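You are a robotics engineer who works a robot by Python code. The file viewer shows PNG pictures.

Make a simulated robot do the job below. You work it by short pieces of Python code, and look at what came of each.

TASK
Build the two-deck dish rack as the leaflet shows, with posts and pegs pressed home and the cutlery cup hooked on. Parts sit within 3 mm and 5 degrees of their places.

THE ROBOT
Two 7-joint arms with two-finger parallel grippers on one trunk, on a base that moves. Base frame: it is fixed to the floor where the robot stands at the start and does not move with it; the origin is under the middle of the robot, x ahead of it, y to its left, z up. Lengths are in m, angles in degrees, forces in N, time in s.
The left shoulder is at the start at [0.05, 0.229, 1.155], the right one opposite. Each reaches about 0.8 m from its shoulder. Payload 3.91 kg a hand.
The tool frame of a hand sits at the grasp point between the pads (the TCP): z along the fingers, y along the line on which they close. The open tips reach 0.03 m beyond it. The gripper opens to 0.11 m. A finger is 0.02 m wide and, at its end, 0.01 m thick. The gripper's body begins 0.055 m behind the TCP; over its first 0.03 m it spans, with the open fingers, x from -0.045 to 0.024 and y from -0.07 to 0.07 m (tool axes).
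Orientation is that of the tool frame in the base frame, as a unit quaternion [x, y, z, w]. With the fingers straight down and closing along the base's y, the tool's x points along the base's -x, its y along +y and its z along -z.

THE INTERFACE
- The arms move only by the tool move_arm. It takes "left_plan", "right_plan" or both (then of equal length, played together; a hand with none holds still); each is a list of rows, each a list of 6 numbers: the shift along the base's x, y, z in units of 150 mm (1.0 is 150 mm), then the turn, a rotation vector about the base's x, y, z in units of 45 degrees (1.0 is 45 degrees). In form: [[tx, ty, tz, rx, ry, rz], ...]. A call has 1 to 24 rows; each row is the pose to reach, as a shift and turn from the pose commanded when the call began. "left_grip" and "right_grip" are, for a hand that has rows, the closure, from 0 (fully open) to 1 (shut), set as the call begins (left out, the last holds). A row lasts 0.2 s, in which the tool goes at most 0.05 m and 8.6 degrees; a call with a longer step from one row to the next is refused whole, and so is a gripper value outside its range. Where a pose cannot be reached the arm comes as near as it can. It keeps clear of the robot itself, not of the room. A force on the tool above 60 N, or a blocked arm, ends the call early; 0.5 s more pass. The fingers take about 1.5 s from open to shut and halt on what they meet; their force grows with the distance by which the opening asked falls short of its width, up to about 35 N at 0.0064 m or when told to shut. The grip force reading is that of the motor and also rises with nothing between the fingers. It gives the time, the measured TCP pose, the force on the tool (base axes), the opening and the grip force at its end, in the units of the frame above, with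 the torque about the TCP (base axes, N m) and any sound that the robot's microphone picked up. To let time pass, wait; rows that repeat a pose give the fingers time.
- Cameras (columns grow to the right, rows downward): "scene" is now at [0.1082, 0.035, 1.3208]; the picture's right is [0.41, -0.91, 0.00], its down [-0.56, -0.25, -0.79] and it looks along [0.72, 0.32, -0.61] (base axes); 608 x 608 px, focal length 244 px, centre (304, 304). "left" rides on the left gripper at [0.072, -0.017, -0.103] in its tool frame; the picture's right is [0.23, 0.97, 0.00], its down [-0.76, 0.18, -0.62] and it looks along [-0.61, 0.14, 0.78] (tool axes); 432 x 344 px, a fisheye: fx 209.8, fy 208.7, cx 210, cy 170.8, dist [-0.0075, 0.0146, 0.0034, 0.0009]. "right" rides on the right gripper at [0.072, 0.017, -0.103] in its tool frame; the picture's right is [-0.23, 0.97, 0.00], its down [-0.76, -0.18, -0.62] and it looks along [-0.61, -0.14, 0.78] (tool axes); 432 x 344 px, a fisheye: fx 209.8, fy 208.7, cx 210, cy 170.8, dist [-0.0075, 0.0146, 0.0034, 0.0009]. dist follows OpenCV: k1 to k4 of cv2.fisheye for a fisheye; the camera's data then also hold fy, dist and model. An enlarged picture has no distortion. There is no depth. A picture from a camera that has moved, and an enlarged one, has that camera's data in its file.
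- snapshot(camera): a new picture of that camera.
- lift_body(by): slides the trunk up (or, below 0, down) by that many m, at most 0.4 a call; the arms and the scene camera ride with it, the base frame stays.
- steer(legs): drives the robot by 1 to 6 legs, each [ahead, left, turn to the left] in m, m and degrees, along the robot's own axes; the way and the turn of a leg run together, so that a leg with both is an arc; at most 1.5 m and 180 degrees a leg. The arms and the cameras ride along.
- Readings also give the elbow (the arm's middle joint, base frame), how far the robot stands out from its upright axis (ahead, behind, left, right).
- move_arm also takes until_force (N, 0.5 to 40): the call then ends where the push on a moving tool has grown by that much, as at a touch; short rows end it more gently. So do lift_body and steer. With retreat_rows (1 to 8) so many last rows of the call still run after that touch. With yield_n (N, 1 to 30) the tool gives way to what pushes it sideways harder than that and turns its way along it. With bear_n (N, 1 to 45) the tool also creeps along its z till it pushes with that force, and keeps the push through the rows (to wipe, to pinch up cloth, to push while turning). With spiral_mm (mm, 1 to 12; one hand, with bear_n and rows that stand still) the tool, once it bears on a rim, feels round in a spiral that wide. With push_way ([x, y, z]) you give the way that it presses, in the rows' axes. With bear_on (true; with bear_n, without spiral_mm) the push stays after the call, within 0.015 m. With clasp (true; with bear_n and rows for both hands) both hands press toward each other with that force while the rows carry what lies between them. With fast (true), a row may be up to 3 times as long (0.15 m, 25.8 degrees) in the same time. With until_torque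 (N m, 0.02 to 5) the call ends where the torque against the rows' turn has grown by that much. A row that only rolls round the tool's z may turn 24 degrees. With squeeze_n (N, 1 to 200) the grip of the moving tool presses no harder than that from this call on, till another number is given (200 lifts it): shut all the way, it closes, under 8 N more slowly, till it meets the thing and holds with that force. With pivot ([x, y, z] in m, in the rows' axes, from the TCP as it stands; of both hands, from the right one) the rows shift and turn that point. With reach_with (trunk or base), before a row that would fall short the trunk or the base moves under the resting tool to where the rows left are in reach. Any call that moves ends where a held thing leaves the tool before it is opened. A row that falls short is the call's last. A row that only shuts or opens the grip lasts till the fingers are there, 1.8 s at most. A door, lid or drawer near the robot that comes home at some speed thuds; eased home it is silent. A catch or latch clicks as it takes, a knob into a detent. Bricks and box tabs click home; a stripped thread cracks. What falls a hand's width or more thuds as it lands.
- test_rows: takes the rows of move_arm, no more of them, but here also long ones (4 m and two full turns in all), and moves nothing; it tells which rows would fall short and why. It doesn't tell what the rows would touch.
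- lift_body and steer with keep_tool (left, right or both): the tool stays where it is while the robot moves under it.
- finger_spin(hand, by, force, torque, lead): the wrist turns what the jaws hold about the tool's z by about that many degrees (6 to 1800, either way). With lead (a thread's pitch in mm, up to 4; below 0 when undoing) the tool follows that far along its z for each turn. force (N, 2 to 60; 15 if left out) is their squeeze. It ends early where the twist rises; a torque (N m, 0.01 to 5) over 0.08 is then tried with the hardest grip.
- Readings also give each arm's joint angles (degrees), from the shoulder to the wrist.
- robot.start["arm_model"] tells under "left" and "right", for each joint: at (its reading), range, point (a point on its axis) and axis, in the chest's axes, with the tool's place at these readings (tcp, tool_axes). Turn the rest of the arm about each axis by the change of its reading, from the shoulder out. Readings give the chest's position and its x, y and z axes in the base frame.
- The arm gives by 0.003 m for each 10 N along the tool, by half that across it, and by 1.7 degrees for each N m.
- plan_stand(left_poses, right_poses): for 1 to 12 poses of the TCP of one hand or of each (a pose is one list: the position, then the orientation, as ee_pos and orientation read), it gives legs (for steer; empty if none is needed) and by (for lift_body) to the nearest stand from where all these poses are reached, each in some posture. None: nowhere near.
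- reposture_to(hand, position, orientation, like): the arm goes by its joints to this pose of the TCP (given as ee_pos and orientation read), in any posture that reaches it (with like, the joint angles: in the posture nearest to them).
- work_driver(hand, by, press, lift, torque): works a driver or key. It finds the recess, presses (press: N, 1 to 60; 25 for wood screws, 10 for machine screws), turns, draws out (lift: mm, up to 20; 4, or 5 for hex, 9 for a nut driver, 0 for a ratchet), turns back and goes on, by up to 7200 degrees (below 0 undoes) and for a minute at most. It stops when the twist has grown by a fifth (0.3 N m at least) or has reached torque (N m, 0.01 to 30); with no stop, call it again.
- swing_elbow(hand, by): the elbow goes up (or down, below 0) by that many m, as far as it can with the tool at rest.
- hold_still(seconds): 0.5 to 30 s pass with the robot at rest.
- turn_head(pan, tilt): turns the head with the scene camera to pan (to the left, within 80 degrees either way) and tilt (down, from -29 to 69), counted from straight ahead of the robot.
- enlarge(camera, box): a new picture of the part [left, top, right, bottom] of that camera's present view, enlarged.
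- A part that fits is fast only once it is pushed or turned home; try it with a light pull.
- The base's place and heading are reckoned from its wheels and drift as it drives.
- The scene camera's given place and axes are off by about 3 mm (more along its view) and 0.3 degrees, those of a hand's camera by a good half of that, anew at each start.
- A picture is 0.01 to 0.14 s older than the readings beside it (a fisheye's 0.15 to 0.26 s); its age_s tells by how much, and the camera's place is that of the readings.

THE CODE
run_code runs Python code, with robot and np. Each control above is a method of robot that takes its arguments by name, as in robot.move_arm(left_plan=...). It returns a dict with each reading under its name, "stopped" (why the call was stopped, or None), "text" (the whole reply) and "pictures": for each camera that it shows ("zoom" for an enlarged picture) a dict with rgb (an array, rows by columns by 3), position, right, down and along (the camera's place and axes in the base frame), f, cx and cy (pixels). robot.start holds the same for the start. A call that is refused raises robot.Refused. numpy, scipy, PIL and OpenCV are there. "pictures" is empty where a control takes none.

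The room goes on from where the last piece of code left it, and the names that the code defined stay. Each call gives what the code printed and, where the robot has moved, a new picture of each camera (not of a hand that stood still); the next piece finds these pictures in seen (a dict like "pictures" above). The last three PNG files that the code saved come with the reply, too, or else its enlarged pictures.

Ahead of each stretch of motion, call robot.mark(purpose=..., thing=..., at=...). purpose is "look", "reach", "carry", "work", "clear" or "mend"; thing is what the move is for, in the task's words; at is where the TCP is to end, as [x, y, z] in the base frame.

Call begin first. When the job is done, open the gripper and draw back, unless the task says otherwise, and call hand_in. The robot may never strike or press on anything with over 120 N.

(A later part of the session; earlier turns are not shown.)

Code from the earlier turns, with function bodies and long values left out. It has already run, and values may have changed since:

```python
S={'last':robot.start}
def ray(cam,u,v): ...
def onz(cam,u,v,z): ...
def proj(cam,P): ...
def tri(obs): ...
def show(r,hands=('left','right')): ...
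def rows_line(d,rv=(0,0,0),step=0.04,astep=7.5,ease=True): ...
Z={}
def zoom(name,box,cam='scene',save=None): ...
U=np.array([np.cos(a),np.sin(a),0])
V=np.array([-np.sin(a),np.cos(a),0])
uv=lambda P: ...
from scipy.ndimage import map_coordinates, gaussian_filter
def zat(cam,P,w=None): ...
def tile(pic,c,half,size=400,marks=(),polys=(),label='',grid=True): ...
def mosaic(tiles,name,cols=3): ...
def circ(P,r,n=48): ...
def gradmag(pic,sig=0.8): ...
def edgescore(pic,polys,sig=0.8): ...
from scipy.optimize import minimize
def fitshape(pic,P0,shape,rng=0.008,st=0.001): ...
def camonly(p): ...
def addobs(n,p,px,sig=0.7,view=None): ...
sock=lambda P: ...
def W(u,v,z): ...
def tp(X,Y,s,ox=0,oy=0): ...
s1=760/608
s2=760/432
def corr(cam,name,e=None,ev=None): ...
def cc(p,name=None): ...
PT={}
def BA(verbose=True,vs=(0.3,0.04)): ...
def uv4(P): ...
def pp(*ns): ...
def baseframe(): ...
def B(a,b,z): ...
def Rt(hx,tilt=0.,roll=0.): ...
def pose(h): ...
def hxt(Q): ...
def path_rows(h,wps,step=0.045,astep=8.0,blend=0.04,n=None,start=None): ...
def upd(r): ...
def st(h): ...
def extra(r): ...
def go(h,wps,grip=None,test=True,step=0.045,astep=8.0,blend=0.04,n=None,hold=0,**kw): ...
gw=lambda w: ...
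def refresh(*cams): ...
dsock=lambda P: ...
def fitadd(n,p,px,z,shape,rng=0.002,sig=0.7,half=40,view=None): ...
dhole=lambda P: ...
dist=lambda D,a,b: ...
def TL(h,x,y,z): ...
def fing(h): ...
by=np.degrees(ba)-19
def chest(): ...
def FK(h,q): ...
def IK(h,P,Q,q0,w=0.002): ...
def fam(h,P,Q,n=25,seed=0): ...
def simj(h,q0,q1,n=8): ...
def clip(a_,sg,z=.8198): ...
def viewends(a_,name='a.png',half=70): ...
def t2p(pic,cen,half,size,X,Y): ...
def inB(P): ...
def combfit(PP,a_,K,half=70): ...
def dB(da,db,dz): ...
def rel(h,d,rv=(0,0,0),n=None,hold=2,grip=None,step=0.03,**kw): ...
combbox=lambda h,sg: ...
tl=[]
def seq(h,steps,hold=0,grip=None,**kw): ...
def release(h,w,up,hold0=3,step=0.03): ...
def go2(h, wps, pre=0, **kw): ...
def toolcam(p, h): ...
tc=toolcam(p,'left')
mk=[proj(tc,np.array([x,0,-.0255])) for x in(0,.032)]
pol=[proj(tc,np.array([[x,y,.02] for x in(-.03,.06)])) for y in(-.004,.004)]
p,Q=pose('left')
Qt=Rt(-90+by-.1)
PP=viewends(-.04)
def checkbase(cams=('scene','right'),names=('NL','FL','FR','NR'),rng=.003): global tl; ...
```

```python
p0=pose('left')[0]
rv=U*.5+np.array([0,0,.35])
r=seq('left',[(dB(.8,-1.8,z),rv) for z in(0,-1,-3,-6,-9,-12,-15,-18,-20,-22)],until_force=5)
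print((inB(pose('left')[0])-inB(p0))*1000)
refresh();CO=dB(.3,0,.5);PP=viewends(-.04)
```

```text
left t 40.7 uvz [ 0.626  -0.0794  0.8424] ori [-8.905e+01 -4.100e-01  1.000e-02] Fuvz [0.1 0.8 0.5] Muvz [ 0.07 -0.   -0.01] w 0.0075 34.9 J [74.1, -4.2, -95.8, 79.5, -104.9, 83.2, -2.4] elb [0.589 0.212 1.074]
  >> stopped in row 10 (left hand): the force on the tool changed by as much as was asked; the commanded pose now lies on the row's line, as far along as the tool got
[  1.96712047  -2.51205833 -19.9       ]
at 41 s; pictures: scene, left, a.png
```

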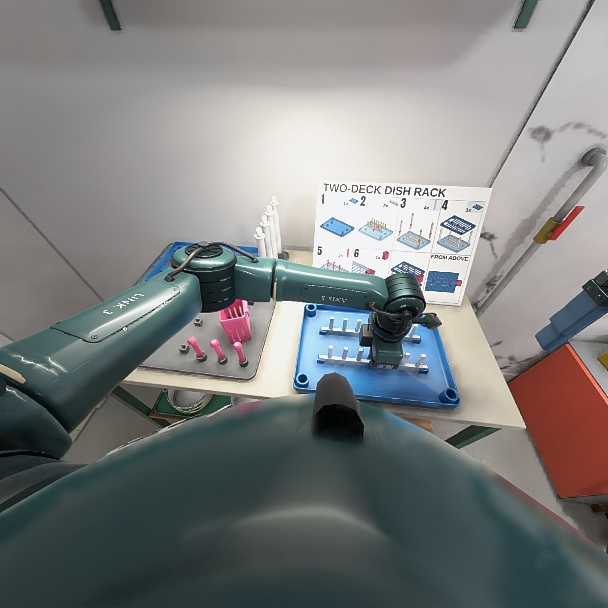

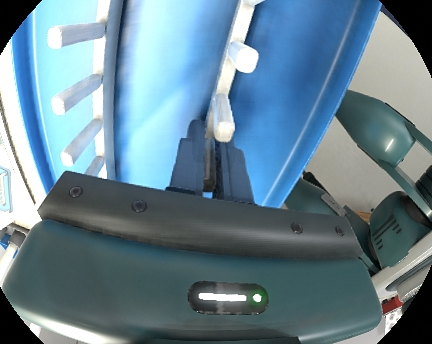

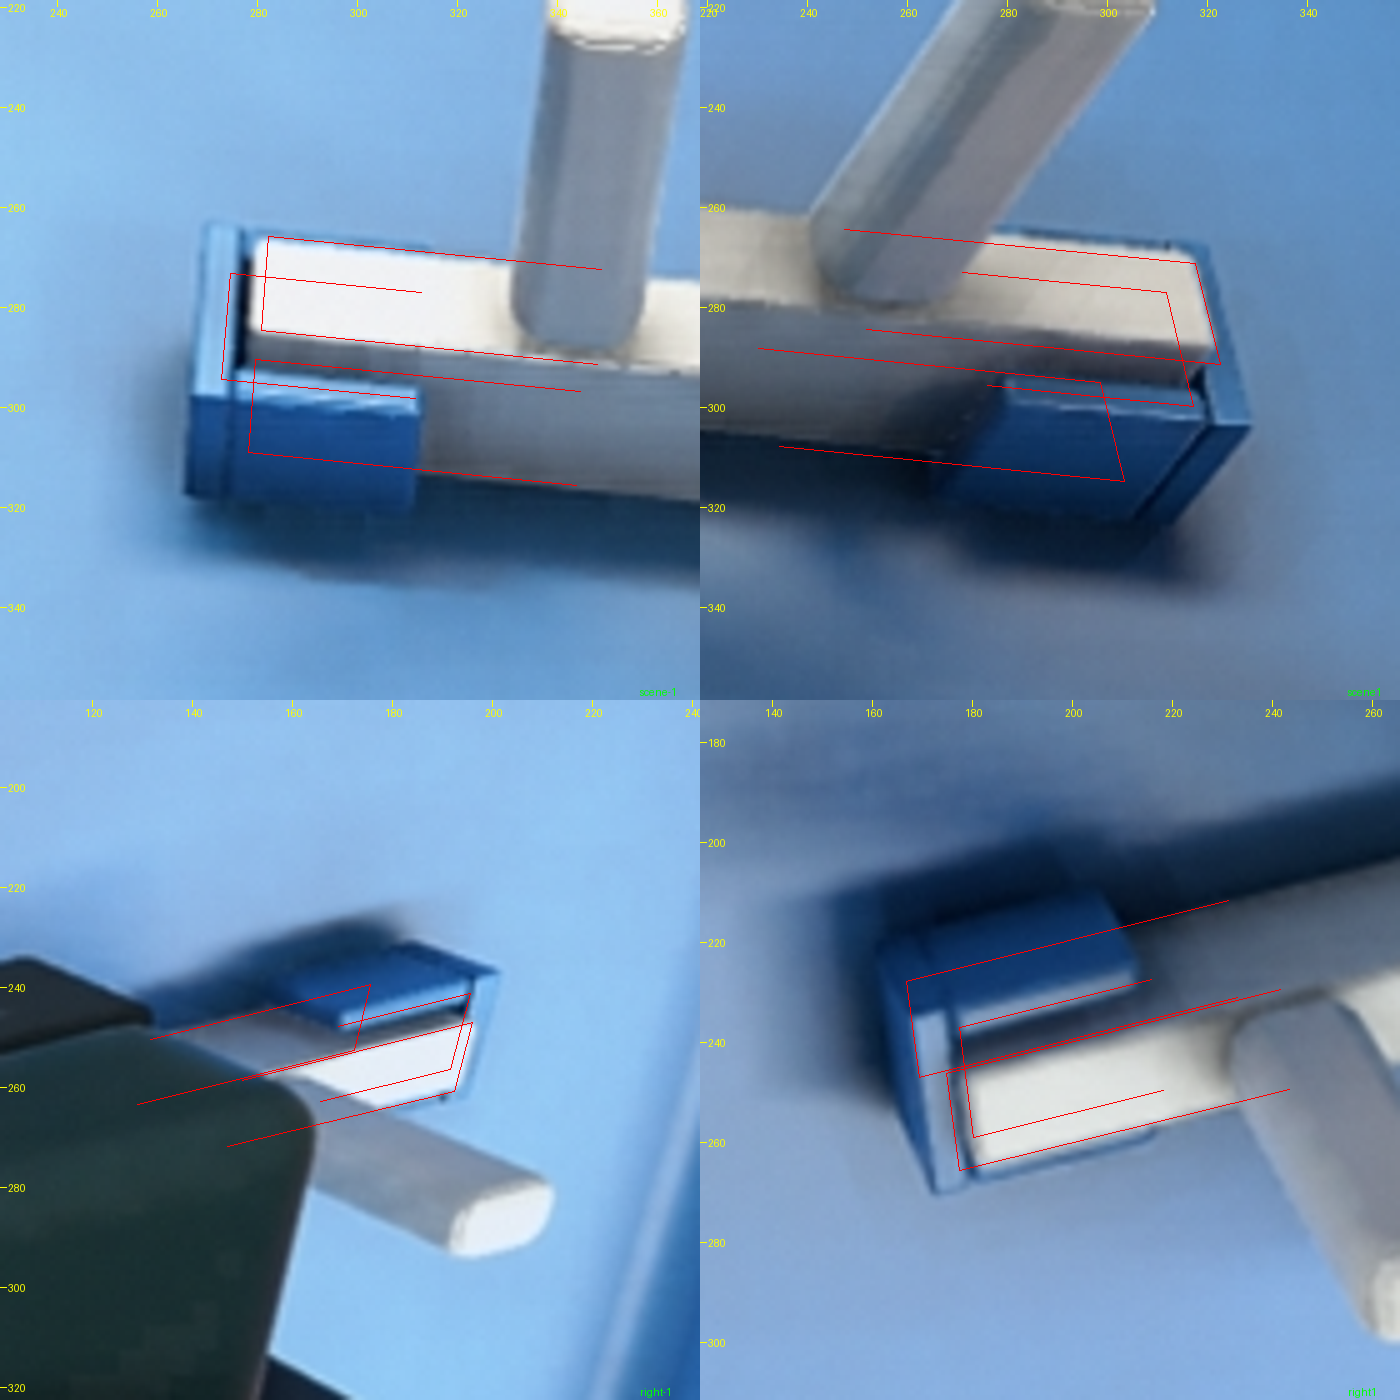

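```python
VIEW='v6'
pa=zat('scene',W(.90,.2,.97));pb=zat('right',W(.90,.2,.97));pc=zat('right',W(.90,.2,.83))
mosaic([tile(pa,(304,304),304,760),tile(pb,(216,216),216,760),tile(pc,(216,216),216,760),tile(Z['p3'],(420,280),230,760)],'a.png',2)
```

```text
at 41 s; pictures: a.png
```

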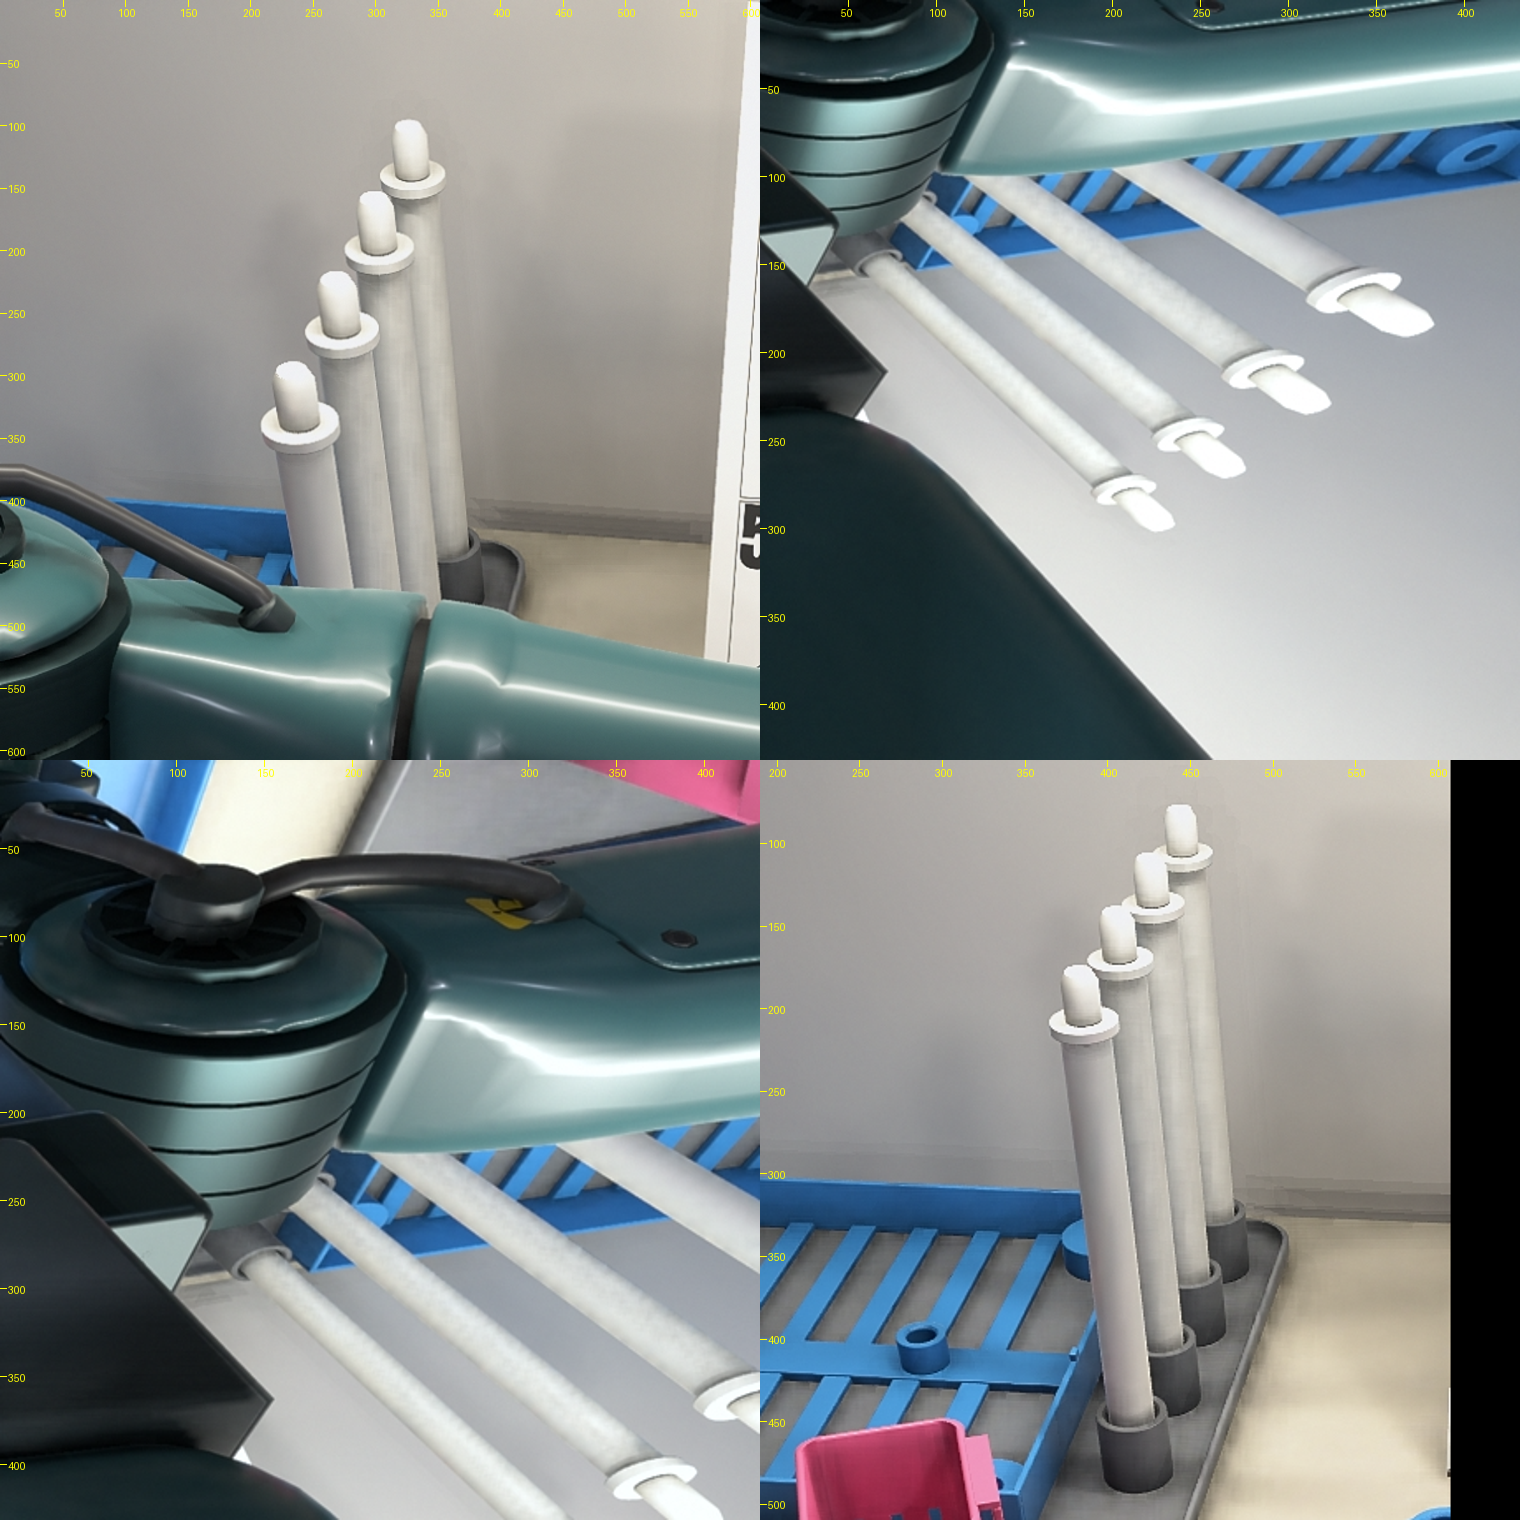

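```python
cS=[(300,423),(342,329),(379,247),(413,175)];cR=[(1355,293),(1264,372),(1189,437),(1125,492)]
tS=[(292,367),(334,276),(373,196),(408,124)];tR=[(1422,327),(1320,406),(1236,471),(1166,525)]
for i in range(4):
    P,e=tri([(cc(pa),*tp(*cS[i],s1)),(cc(pb),*tp(*cR[i],s2,760))]);T_,e2=tri([(cc(pa),*tp(*tS[i],s1)),(cc(pb),*tp(*tR[i],s2,760))])
    PT['c%d'%(i+1)]=P;print(uv4(P),e,uv4(T_),e2)
c=cc(pa);d=(PT['c1']-c['position'])@c['along'];print('collar',78/s1*d/c['f'],'pin',41/s1*d/c['f'],'shaft',58/s1*(d+.02)/c['f'])
for nm,P,hx in [('p1',PT['c1'],-5),('p4',PT['c4'],-5),('FR',PT['FR'],-45),('NR',PT['NR'],-60),('FL',PT['FL'],-25),('NL',PT['NL'],-60),('NL',PT['NL'],-80)]:
    T=np.array([P[0],P[1],.945]);qq,e=IK('left',T,Rt(hx,45),[80,30,-80,80,-80,60,-30],w=.01);print(nm,hx,qq.round(0),round(e,2),uv(FK('left',qq)[2][3]),uv(FK('left',qq)[2][5]))
```

```text
[0.8259 0.2069 0.9982] [0.5, 0.5] [0.8231 0.2059 1.0183] [0.3, 0.3]
[0.8814 0.2067 0.9983] [0.3, 0.3] [0.8788 0.2063 1.0178] [0.2, 0.2]
[0.9362 0.2064 0.9984] [0.2, 0.2] [0.9337 0.2059 1.0177] [0.1, 0.1]
[0.9907 0.2057 0.9984] [0.2, 0.2] [0.9881 0.2053 1.0179] [0.3, 0.3]
collar 0.02413366651532457 pin 0.012685645219593684 shaft 0.018572362161123714
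p1 -5 [  60.   43.  -66.  104. -147.   69.   55.] 0.01 [0.509 0.455 1.049] [0.692 0.219 1.079]
p4 -5 [  79.   21.  -83.   50. -124.   46.   36.] 0.01 [0.588 0.349 1.107] [0.857 0.217 1.079]
FR -45 [  74.  -15.  -85.   59. -134.   52.   39.] 0.01 [0.576 0.155 1.085] [ 0.671 -0.13   1.079]
NR -60 [  59.  -11.  -84.   97. -150.   72.   45.] 0.01 [0.552 0.177 1.012] [ 0.499 -0.111  1.079]
FL -25 [  57.   32.  -68.  111. -148.   71.   49.] 0.01 [0.531 0.406 1.022] [0.641 0.132 1.079]
NL -60 [  47.   49.  -69.  143. -138.   63.   30.] 0.01 [0.462 0.482 1.022] [0.495 0.189 1.079]
NL -80 [  62.   54.  -80.  136. -112.   48.    2.] 0.01 [0.475 0.498 1.072] [0.539 0.205 1.079]
at 41 s; pictures: none, as the robot has not moved
```

```python
p,Q=pose('left')
robot.mark(purpose='clear',thing='second plate comb',at=list(p+[0,0,.07]))
r=release('left',.05,[0,0,.07],step=.035)
def postpose(P,hx,z=.95,short=0.004):
    Q=Rt(hx,45);return np.array([P[0],P[1],z])-Q.apply([0,0,short]),Q
G,Qg=postpose(PT['c1']-U*.0005,-10)
robot.mark(purpose='reach',thing='first post',at=list(G))
r=go2('left',[(W(.66,.03,.985),Rt(-55,20)),(G-Qg.apply([0,0,.075]),Qg),(G,Qg)],blend=.04,hold=3)
refresh()
def toolview(h='left',pt=(0,0,.01),w=130): 
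    p=zat(h,TL(h,*pt),w);return p,toolcam(p,h)
def cyl_lines(cam,A,Bp,r):
    ax=Bp-A;ax=ax/np.linalg.norm(ax);n=np.cross(ax,A-cam['position']);n/=np.linalg.norm(n)
    return [np.linspace(A+s*n*r,Bp+s*n*r,12) for s in(-1,1)]
def postshape(cam,C,bot=None):
    bot=C-[0,0,.192] if bot is None else bot
    return [circ(C,.012),circ(bot,.009)]+cyl_lines(cam,C,bot,.009)
p,tc=toolview(pt=(.02,0,-.01),w=170);c=cc(p);p2=zat('scene',PT['c1']-[0,0,.06],130);c2=cc(p2)
mosaic([tile(p,(216,216),216,760,polys=[proj(c,q) for q in postshape(c,PT['c1'])+fing('left')]),tile(p2,(304,304),304,760,polys=[proj(c2,q) for q in postshape(c2,PT['c1'])+fing('left')])],'a.png',2)
```

```text
left t 42.8 uvz [ 0.6259 -0.0783  0.9139] ori [-8.905e+01 -4.100e-01  1.000e-02] Fuvz [-0.2 -0.3 -0.2] Muvz [ 0.01 -0.01 -0.03] w 0.05 0.0 J [80.5, -3.2, -90.4, 84.0, -99.5, 89.6, -0.6] elb [0.598 0.219 1.111]
18 rows
left t 46.4 uvz [0.821  0.2067 0.9534] ori [-10.01  44.81  -0.14] Fuvz [-0.7 -0.1 -0.9] Muvz [-0.01 -0.03 -0.02] w 0.05 0.1 J [68.8, 46.9, -76.9, 104.8, -140.4, 62.2, 55.9] elb [0.512 0.473 1.086]
  >> left_mean force: [0.12, -0.05, 0.0]
  >> right_mean force: [0.11, 0.47, 0.0]
at 46 s; pictures: scene, left, a.png
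```

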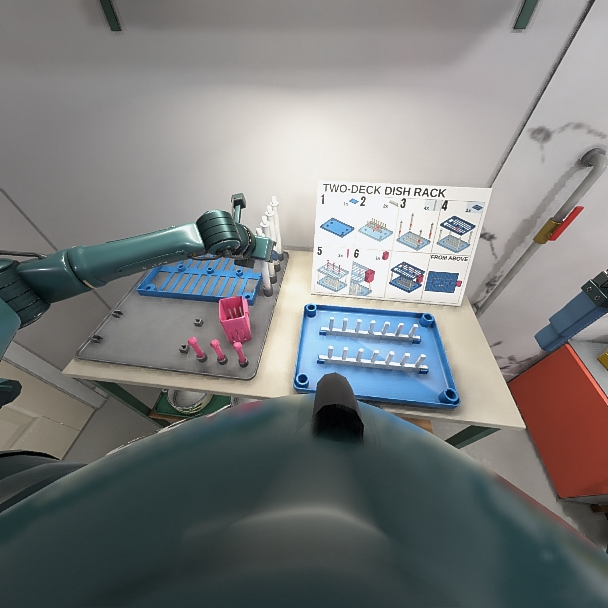

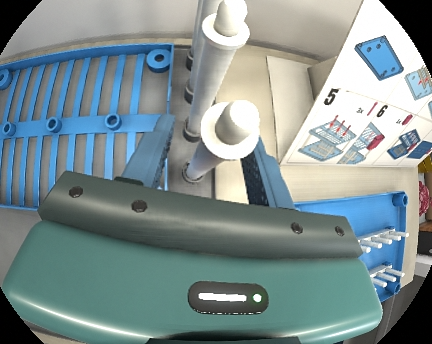

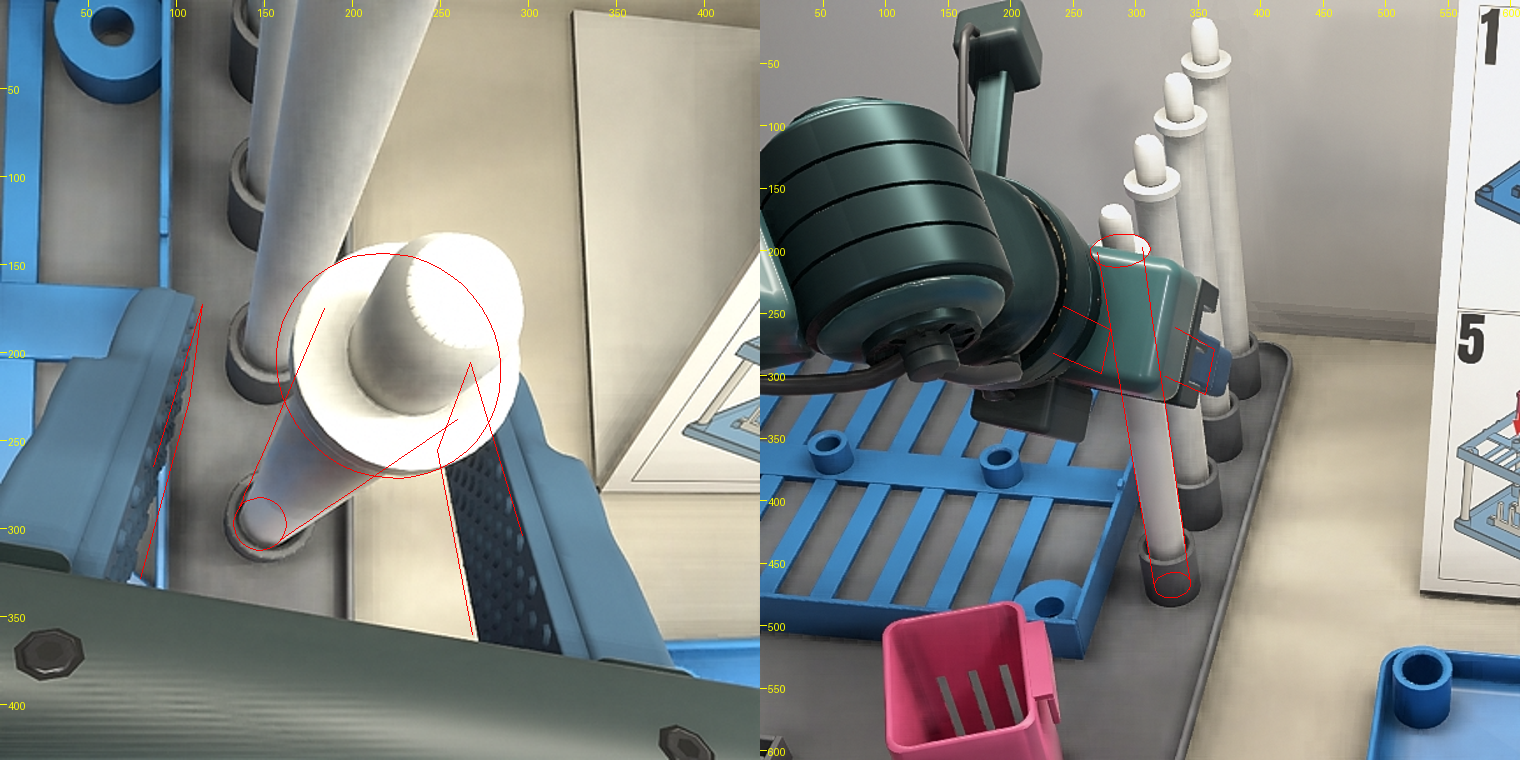

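```python
VIEW='v7';tl=[]
for n,P,sh in[('dR',PT['dR'],dsock),('dM',PT['dM'],dsock),('dFR',PT['dNR']+PT['dFL']-PT['dNL'],dhole)]:
    q=zat('left',P);P2=fitadd(n,q,proj(cc(q),P),P[2],sh,rng=.004,half=60);print(n,(uv4(P2)-uv4(P))*1000)
q=zat('left',W(.892,.245,.83),110);mosaic([tile(q,(216,216),216,600)],'c.png',1)
mosaic(tl,'b.png',3)
r=seq('left',[((0,0,0),(0,0,0))],grip=1.0)
def holdpost(C):
    p,Q=pose('left');S['hp']=(Q.inv().apply(C-p),Q.inv().apply(C-[0,0,.192]-p));S['hQ']=Q
    for v in S['hp']: v[1]=0
    print('post in tool',[(v*1000).round(1) for v in S['hp']],hxt(Q))
holdpost(PT['c1'])
def sockpose(P,hx,gap):
    t=hxt(S['hQ']);Q=Rt(hx,t[1]);return np.array(P)+[0,0,gap]-Q.apply(S['hp'][1]),Q
p,Q=pose('left');H,Qh=sockpose(PT['FR'],-45,.009)
robot.mark(purpose='carry',thing='first post',at=list(H-[0,0,.034]))
r=go2('left',[(p+[0,0,.045],None),(W(.79,.17,1.04),Rt(-15,44.8)),(H+[0,0,.05],Qh),(H,Qh)],blend=.03,hold=3)
```

```text
dR [ 1.2 -1.6  0. ]
dM [ 1.4 -0.9  0. ]
dFR [ 0.6 -2.9  0. ]
left t 47.4 uvz [0.8209 0.2065 0.9534] ori [-10.01  44.81  -0.14] Fuvz [ 0.9 -0.2  0.3] Muvz [ 0.01 -0.01  0.  ] w 0.017 35.1 J [68.8, 46.9, -76.9, 104.8, -140.4, 62.2, 55.9] elb [0.512 0.473 1.086]
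  >> left_mean force: [-0.19, 0.15, 0.1]
  >> right_mean force: [-0.21, 0.24, -0.03]
post in tool [array([ 35.1,   0. , -28.3]), array([-100.3,    0. ,  107.9])] [-10.01  44.81  -0.14]
16 rows
left t 50.7 uvz [ 0.7656 -0.2225  0.9874] ori [-4.487e+01  4.475e+01 -2.000e-02] Fuvz [ 0.7  0.1 -1.2] Muvz [-0.01  0.   -0.02] w 0.017 35.1 J [77.8, -14.9, -81.6, 61.6, -131.8, 56.8, 38.1] elb [0.58  0.157 1.106]
  >> left_mean force: [-0.01, -0.08, -0.63]
  >> right_mean force: [0.11, -0.21, 0.04]
at 51 s; pictures: scene, left, c.png, b.png
```

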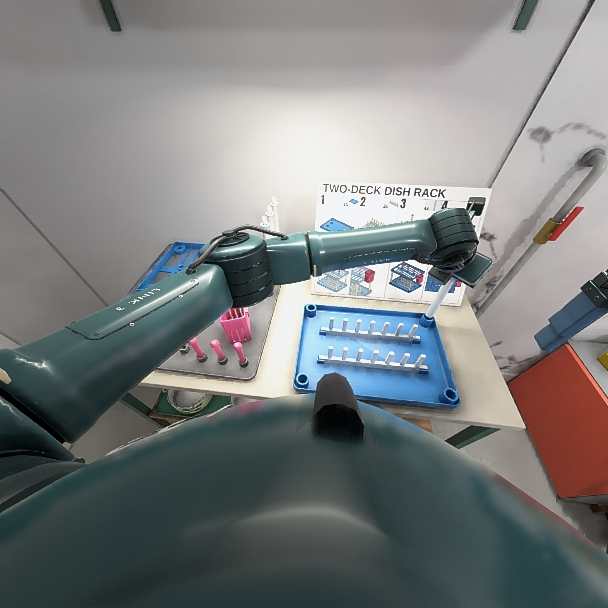

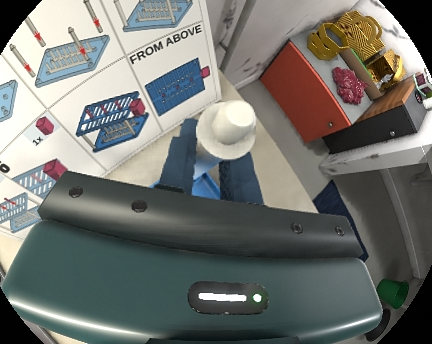

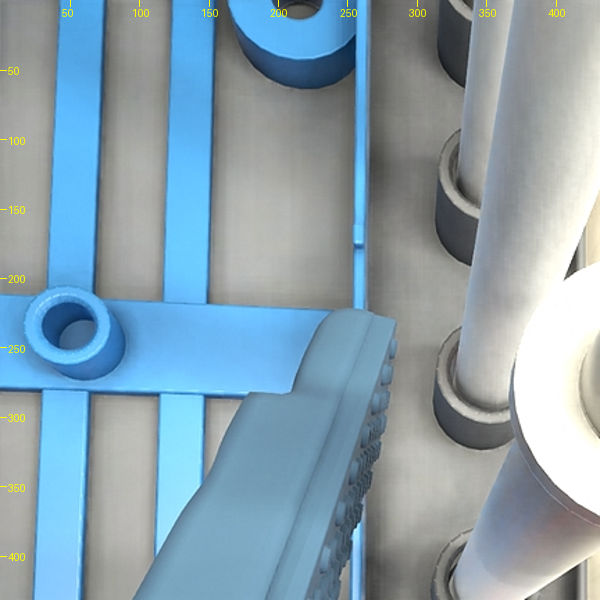

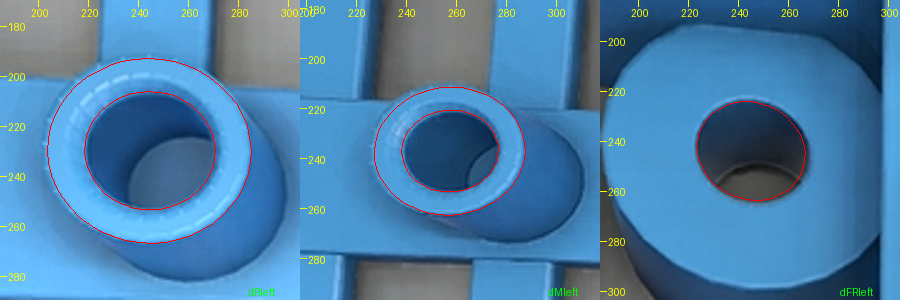

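```python
def viewpost(n,cams=('scene','right','left'),half=80,off=np.zeros(3),name='a.png',shape=None):
    refresh();PP={};tl=[]
    C=TL('left',*S['hp'][0])+off;Bt=TL('left',*S['hp'][1])+off
    for cam in cams:
        p=zat(cam,PT[n]+[0,0,.012]);c=cc(p);PP[cam]=p
        tl.append(tile(p,proj(c,PT[n]+[0,0,.012]),half,600,polys=[proj(c,q) for q in postshape(c,C,Bt)[1:]+sock(PT[n])[:1]],label=cam))
    mosaic(tl,name,3);print('foot by readings',((inB(Bt)-inB(PT[n]))*1000).round(1));return PP
PP=viewpost('FR')
```

```text
foot by readings [ 2.7 -0.9  8.6]
at 51 s; pictures: a.png
```

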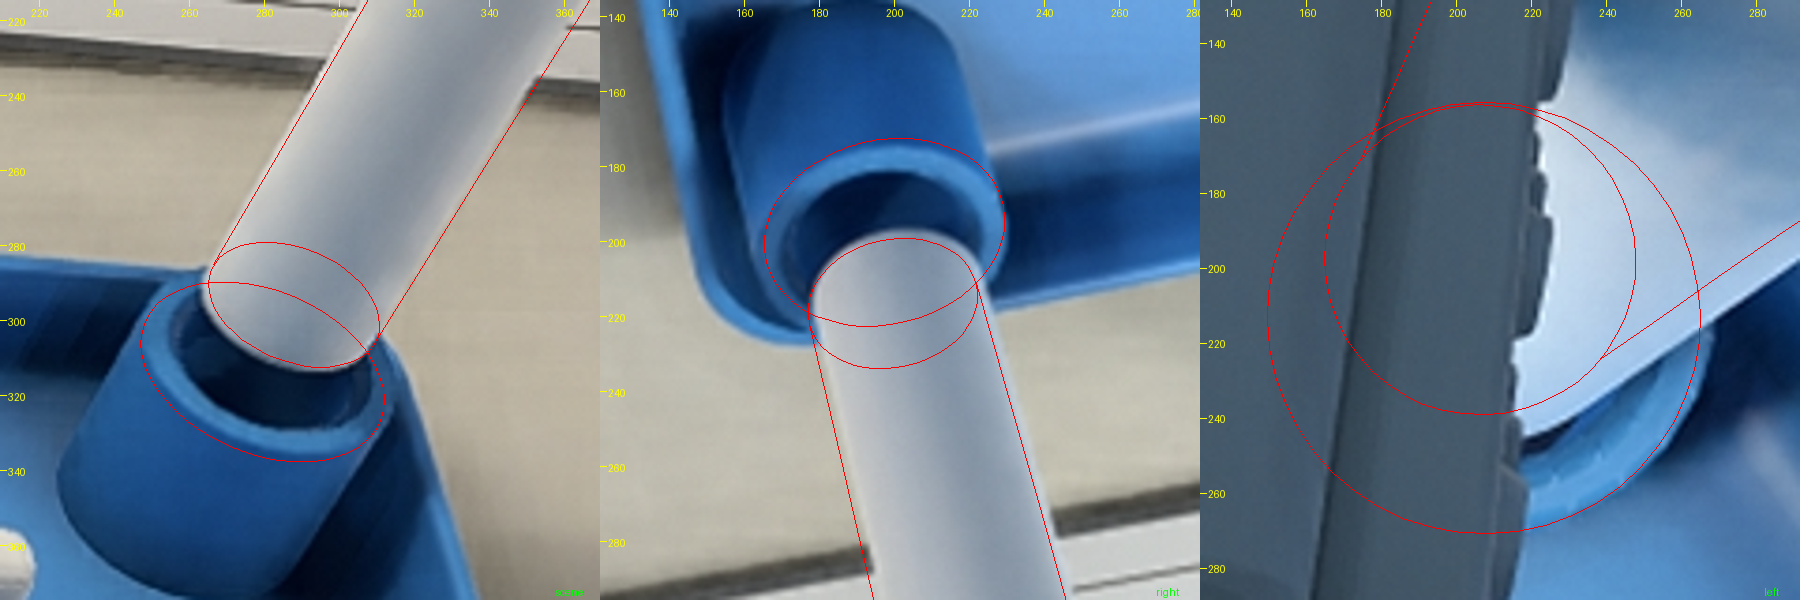

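```python
def segscore(pic,segs,sig=0.8):
    gx,gy=gradmag(pic,sig);a=proj(pic,segs[:,0]);b=proj(pic,segs[:,1]);m=(a+b)/2;t=b-a;t/=np.linalg.norm(t,axis=1)[:,None]+1e-9
    g=np.array([map_coordinates(gx[k],m[:,::-1].T,order=1)*t[:,1]-map_coordinates(gy[k],m[:,::-1].T,order=1)*t[:,0] for k in range(3)])
    return np.sqrt(np.linalg.norm(g,axis=0))
tosegs=lambda polys:np.concatenate([np.stack([p[:-1],p[1:]],1) for p in polys])
def hidden(cam,pts,A,Bp,r):
    o=cam['position'];ts=np.linspace(0,1,60)[:,None];ax=A+(Bp-A)*ts
    d=pts-o;L=np.linalg.norm(d,axis=1);d=d/L[:,None]
    s=(ax-o)@d.T;perp=np.sqrt(np.maximum(((ax-o)**2).sum(1)[:,None]-s**2,0))
    return ((perp<r)&(s<L[None]+.003)).any(0)
def cylsegs(cam,foot,tilt,r,L0=.002,L1=.06):
    ax=np.array([tilt[0],tilt[1],1.]);A=foot+ax*L0;T=foot+ax*L1
    d=cam['position']-foot;h=np.arctan2(d[1],d[0]);a=h+np.linspace(-1.3,1.3,17)
    arc=foot+r*np.c_[np.cos(a),np.sin(a),0*a]
    return tosegs(cyl_lines(cam,A,T,r)+[arc])
def nm(f,x0,st):
    x0=np.array(x0,float);sim=[x0]+[x0+np.eye(len(x0))[i]*st[i] for i in range(len(x0))]
    return minimize(f,x0,method='Nelder-Mead',options=dict(xatol=.01,fatol=1e-4,initial_simplex=sim,maxfev=3000))
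def fitinsert(PP,P0,F0,T0,r=.0091,ro=.0131,ri=.0096,L1=.06,cams=('scene','right'),half=80,name='a.png',srng=2.5):
    cs={k:cc(PP[k]) for k in cams};tilt0=((T0-F0)/(T0-F0)[2])[:2]
    def fp(x,sig): return -np.mean([segscore(c,cylsegs(c,F0+x[:3]/1000,tilt0+np.radians(x[3:5]),r,L1=L1),sig).mean() for c in cs.values()])+.02*(x[3]**2+x[4]**2)
    g=[np.array([a,b,z,0,0.]) for a in np.arange(-4,4.1,1) for b in np.arange(-4,4.1,1) for z in(-3,0,3)]
    x=min(g,key=lambda x:fp(x,1.8));x=nm(lambda x:fp(x,1.5),x,[.6,.6,1,.4,.4]).x;o=nm(lambda x:fp(x,.8),x,[.3,.3,.5,.2,.2]);x=o.x
    F=F0+x[:3]/1000;tilt=tilt0+np.radians(x[3:5]);T=F+np.r_[tilt,1]*.15
    base=tosegs([circ(P0,ro),circ(P0,ri)]);vis={k:~hidden(c,base.mean(1),F+[0,0,.006],T,r+.002) for k,c in cs.items()}
    def fs(y,sig): return -np.mean([segscore(c,base[vis[k]]+np.r_[y,0]/1000,sig).mean() for k,c in cs.items()])
    y=min([np.array([a,b]) for a in np.arange(-srng,srng+.1,.5) for b in np.arange(-srng,srng+.1,.5)],key=lambda y:fs(y,1.0));o2=nm(lambda y:fs(y,.8),y,[.3,.3]);P=P0+np.r_[o2.x,0]/1000
    tl=[]
    for k,c in cs.items():
        pl=[proj(c,s) for s in cylsegs(c,F,tilt,r,L1=L1)]+[proj(c,s+P-P0) for s in base[vis[k]]]
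        tl.append(tile(PP[k],proj(c,P0+[0,0,.012]),half,600,polys=pl,label=k))
    mosaic(tl,name,len(tl))
    print('socket moved',(uv4(P)-uv4(P0))*1000,'foot-socket uvz mm',((uv4(F)-uv4(P))*1000).round(1),'tilt uv deg',np.degrees(uv4(np.r_[tilt,0]))[:2].round(2),'tilt by readings',np.degrees(uv4(np.r_[tilt0,0]))[:2].round(2),'scores',round(-o.fun,1),round(-o2.fun,1))
    return F,P,tilt
F,P,tilt=fitinsert(PP,PT['FR'],TL('left',*S['hp'][1]),TL('left',*S['hp'][0]))
o=checkbase(names=('NL','FL','NR'))
```

```text
socket moved [ 1.1 -0.5  0. ] foot-socket uvz mm [0.8 0.3 8.5] tilt uv deg [0.86 0.07] tilt by readings [ 0.02 -0.06] scores 6.0 4.6
NL scene [ 1.  -0.7  0. ] 6.9
NL right [ 1.2 -0.5  0. ] 6.6
FL scene [ 1.  -0.6  0. ] 6.8
FL right [ 1.2 -0.2  0. ] 7.2
NR scene [ 1.2 -0.8  0. ] 4.4
NR right [ 1.  -0.6  0. ] 5.0
at 51 s; pictures: a.png, b.png
```

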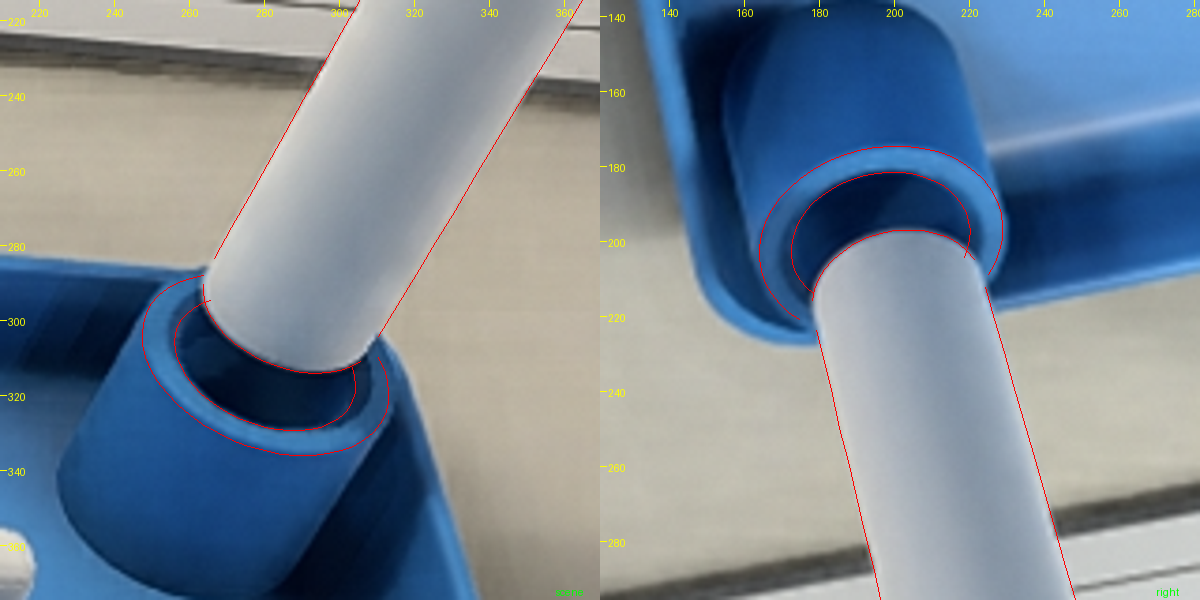

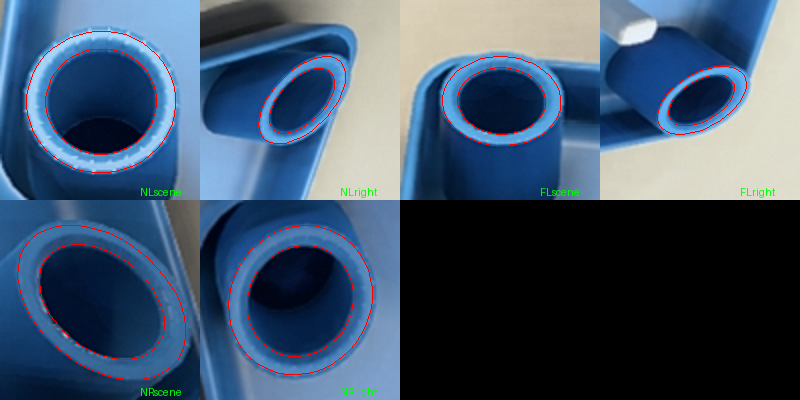

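```python
for n in('NL','FL','FR','NR'): PT[n]=PT[n]+W(.0011,-.00055,0)
Wm=lambda a,b,z:W(a,b,z)/1000
z0=pose('left')[0][2];S['zrim']=z0-.0085
r=seq('left',[(Wm(-.8,-.3,-z),(0,0,0)) for z in(2,5,8,11,14,18,22,26,29,32,35,38)],until_force=6)
print('depth',(S['zrim']-pose('left')[0][2])*1000)
PP=viewpost('FR')
```

```text
left t 53.9 uvz [ 0.7641 -0.2232  0.9529] ori [-44.93  44.97  -0.23] Fuvz [-0.4 -0.4  0.5] Muvz [-0.04 -0.14 -0.01] w 0.017 34.9 J [74.4, -15.0, -84.0, 60.7, -134.8, 53.7, 39.4] elb [0.578 0.157 1.088]
  >> heard: snap
  >> stopped in row 12 (left hand): the force on the tool changed by as much as was asked; the commanded pose now lies on the row's line, as far along as the tool got
depth 26.000000000000135
foot by readings [  0.8  -1.1 -25.9]
at 54 s; pictures: scene, left, a.png
```

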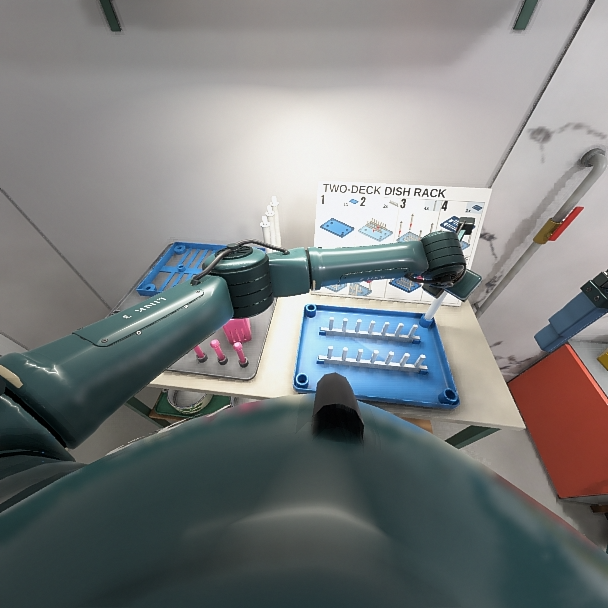

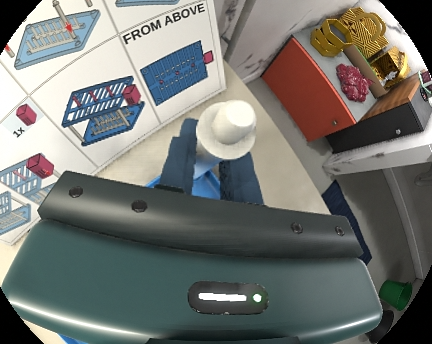

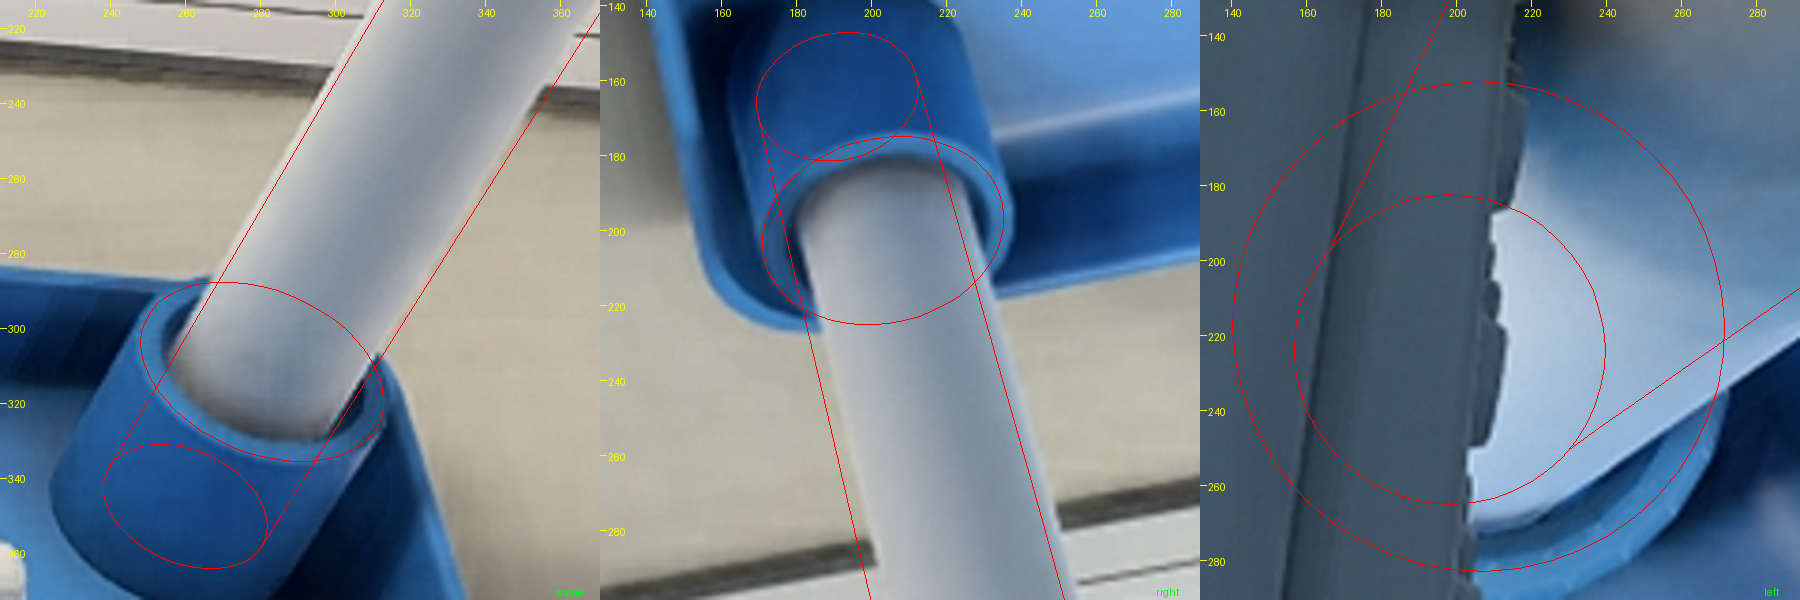

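```python
robot.mark(purpose='work',thing='first post',at=list(pose('left')[0]))
r=seq('left',[(Wm(0,0,-z),(0,0,0)) for z in(1.5,3,4.5,6,7.5)],until_force=18)
print('depth',(S['zrim']-pose('left')[0][2])*1000)
```

```text
left t 55.1 uvz [ 0.7619 -0.2227  0.952 ] ori [-45.11  45.11  -0.09] Fuvz [-1.2  1.2 12.8] Muvz [0.16 0.04 0.01] w 0.017 35.3 J [74.3, -15.0, -84.1, 60.6, -134.8, 53.6, 39.3] elb [0.578 0.157 1.088]
depth 26.900000000000148
at 55 s; pictures: scene
```

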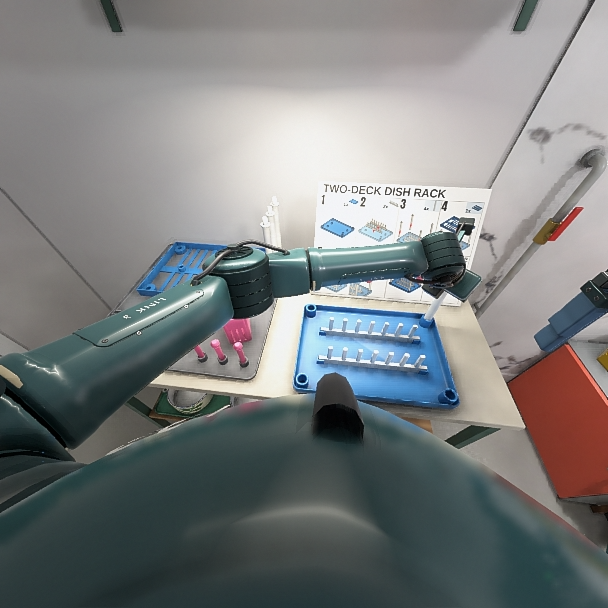

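```python
c=cc(seen['scene'],'scene');pb_=onz(c,461,305,.802);o_,d_=ray(c,490,189);t_=((pb_-o_)@V)/(d_@V);print('leaflet',uv4(pb_),uv4(o_+t_*d_))
def run(h,rows,grip=None,test=True,**kw):
    if test:
        t=robot.test_rows(**{h+'_plan':rows})['text']
        if 'every row is in reach' not in t: print('TEST:',t);raise RuntimeError('reach')
    if grip is not None: kw[h+'_grip']=grip
    r=robot.move_arm(**{h+'_plan':rows},**kw);upd(r);st(h);extra(r);return r
def letgo_post(ease):
    p,Q=pose('left');back=-Q.apply([0,0,1.]);e=np.array([0,0,ease])
    robot.mark(purpose='clear',thing='post',at=list(p+back*.06))
    return seq('left',[(e,(0,0,0))]*3+[(e+back*d,(0,0,0)) for d in(.015,.04,.06)],grip=gw(.05))
r=letgo_post(.0065)
G,Qg=postpose(PT['c2'],-8)
robot.mark(purpose='reach',thing='second post',at=list(G))
r=go2('left',[(W(.755,.10,1.01),Rt(-18,45)),(G-Qg.apply([0,0,.075]),Qg),(G,Qg)],blend=.04,hold=3)
def checkpost(C):
    refresh('left','scene')
    p=zat('left',TL('left',.02,0,-.01),170);c=cc(p)
    P,s=fitshape(c,C,lambda P:[circ(P,.012)],.004,.001)
    tc=toolcam(p,'left');pp_,Q=pose('left');print('collar in tool',(Q.inv().apply(P-pp_)*1000).round(1),'vs model',((uv4(P)-uv4(C))*1000).round(1))
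    mosaic([tile(p,(216,216),216,600,polys=[proj(c,q) for q in [circ(P,.012)]+postshape(c,C)[1:]])],'a.png',1);return P
Pc=checkpost(PT['c2'])
```

```text
leaflet [ 0.8513 -0.3441  0.802 ] [ 1.0144 -0.3441  1.057 ]
left t 56.8 uvz [ 0.7343 -0.1925  0.9941] ori [-45.07  45.09  -0.19] Fuvz [-0.6 -0.2 -0.4] Muvz [0.   0.07 0.02] w 0.0498 0.1 J [77.2, -7.0, -82.1, 78.3, -135.2, 62.6, 45.6] elb [0.59  0.202 1.098]
15 rows
left t 59.9 uvz [0.8764 0.2087 0.9524] ori [-8.07 44.96  0.3 ] Fuvz [ 0.8 -0.6  0.8] Muvz [ 0.01 -0.03  0.  ] w 0.0498 0.1 J [71.4, 40.3, -77.0, 90.5, -137.1, 58.7, 50.9] elb [0.532 0.442 1.09 ]
  >> left_mean force: [0.2, -0.12, -0.06]
  >> right_mean force: [-0.12, -0.05, 0.41]
collar in tool [ 36.    1.7 -29. ] vs model [-0.3 -0.1  0. ]
at 60 s; pictures: scene, left, a.png
```

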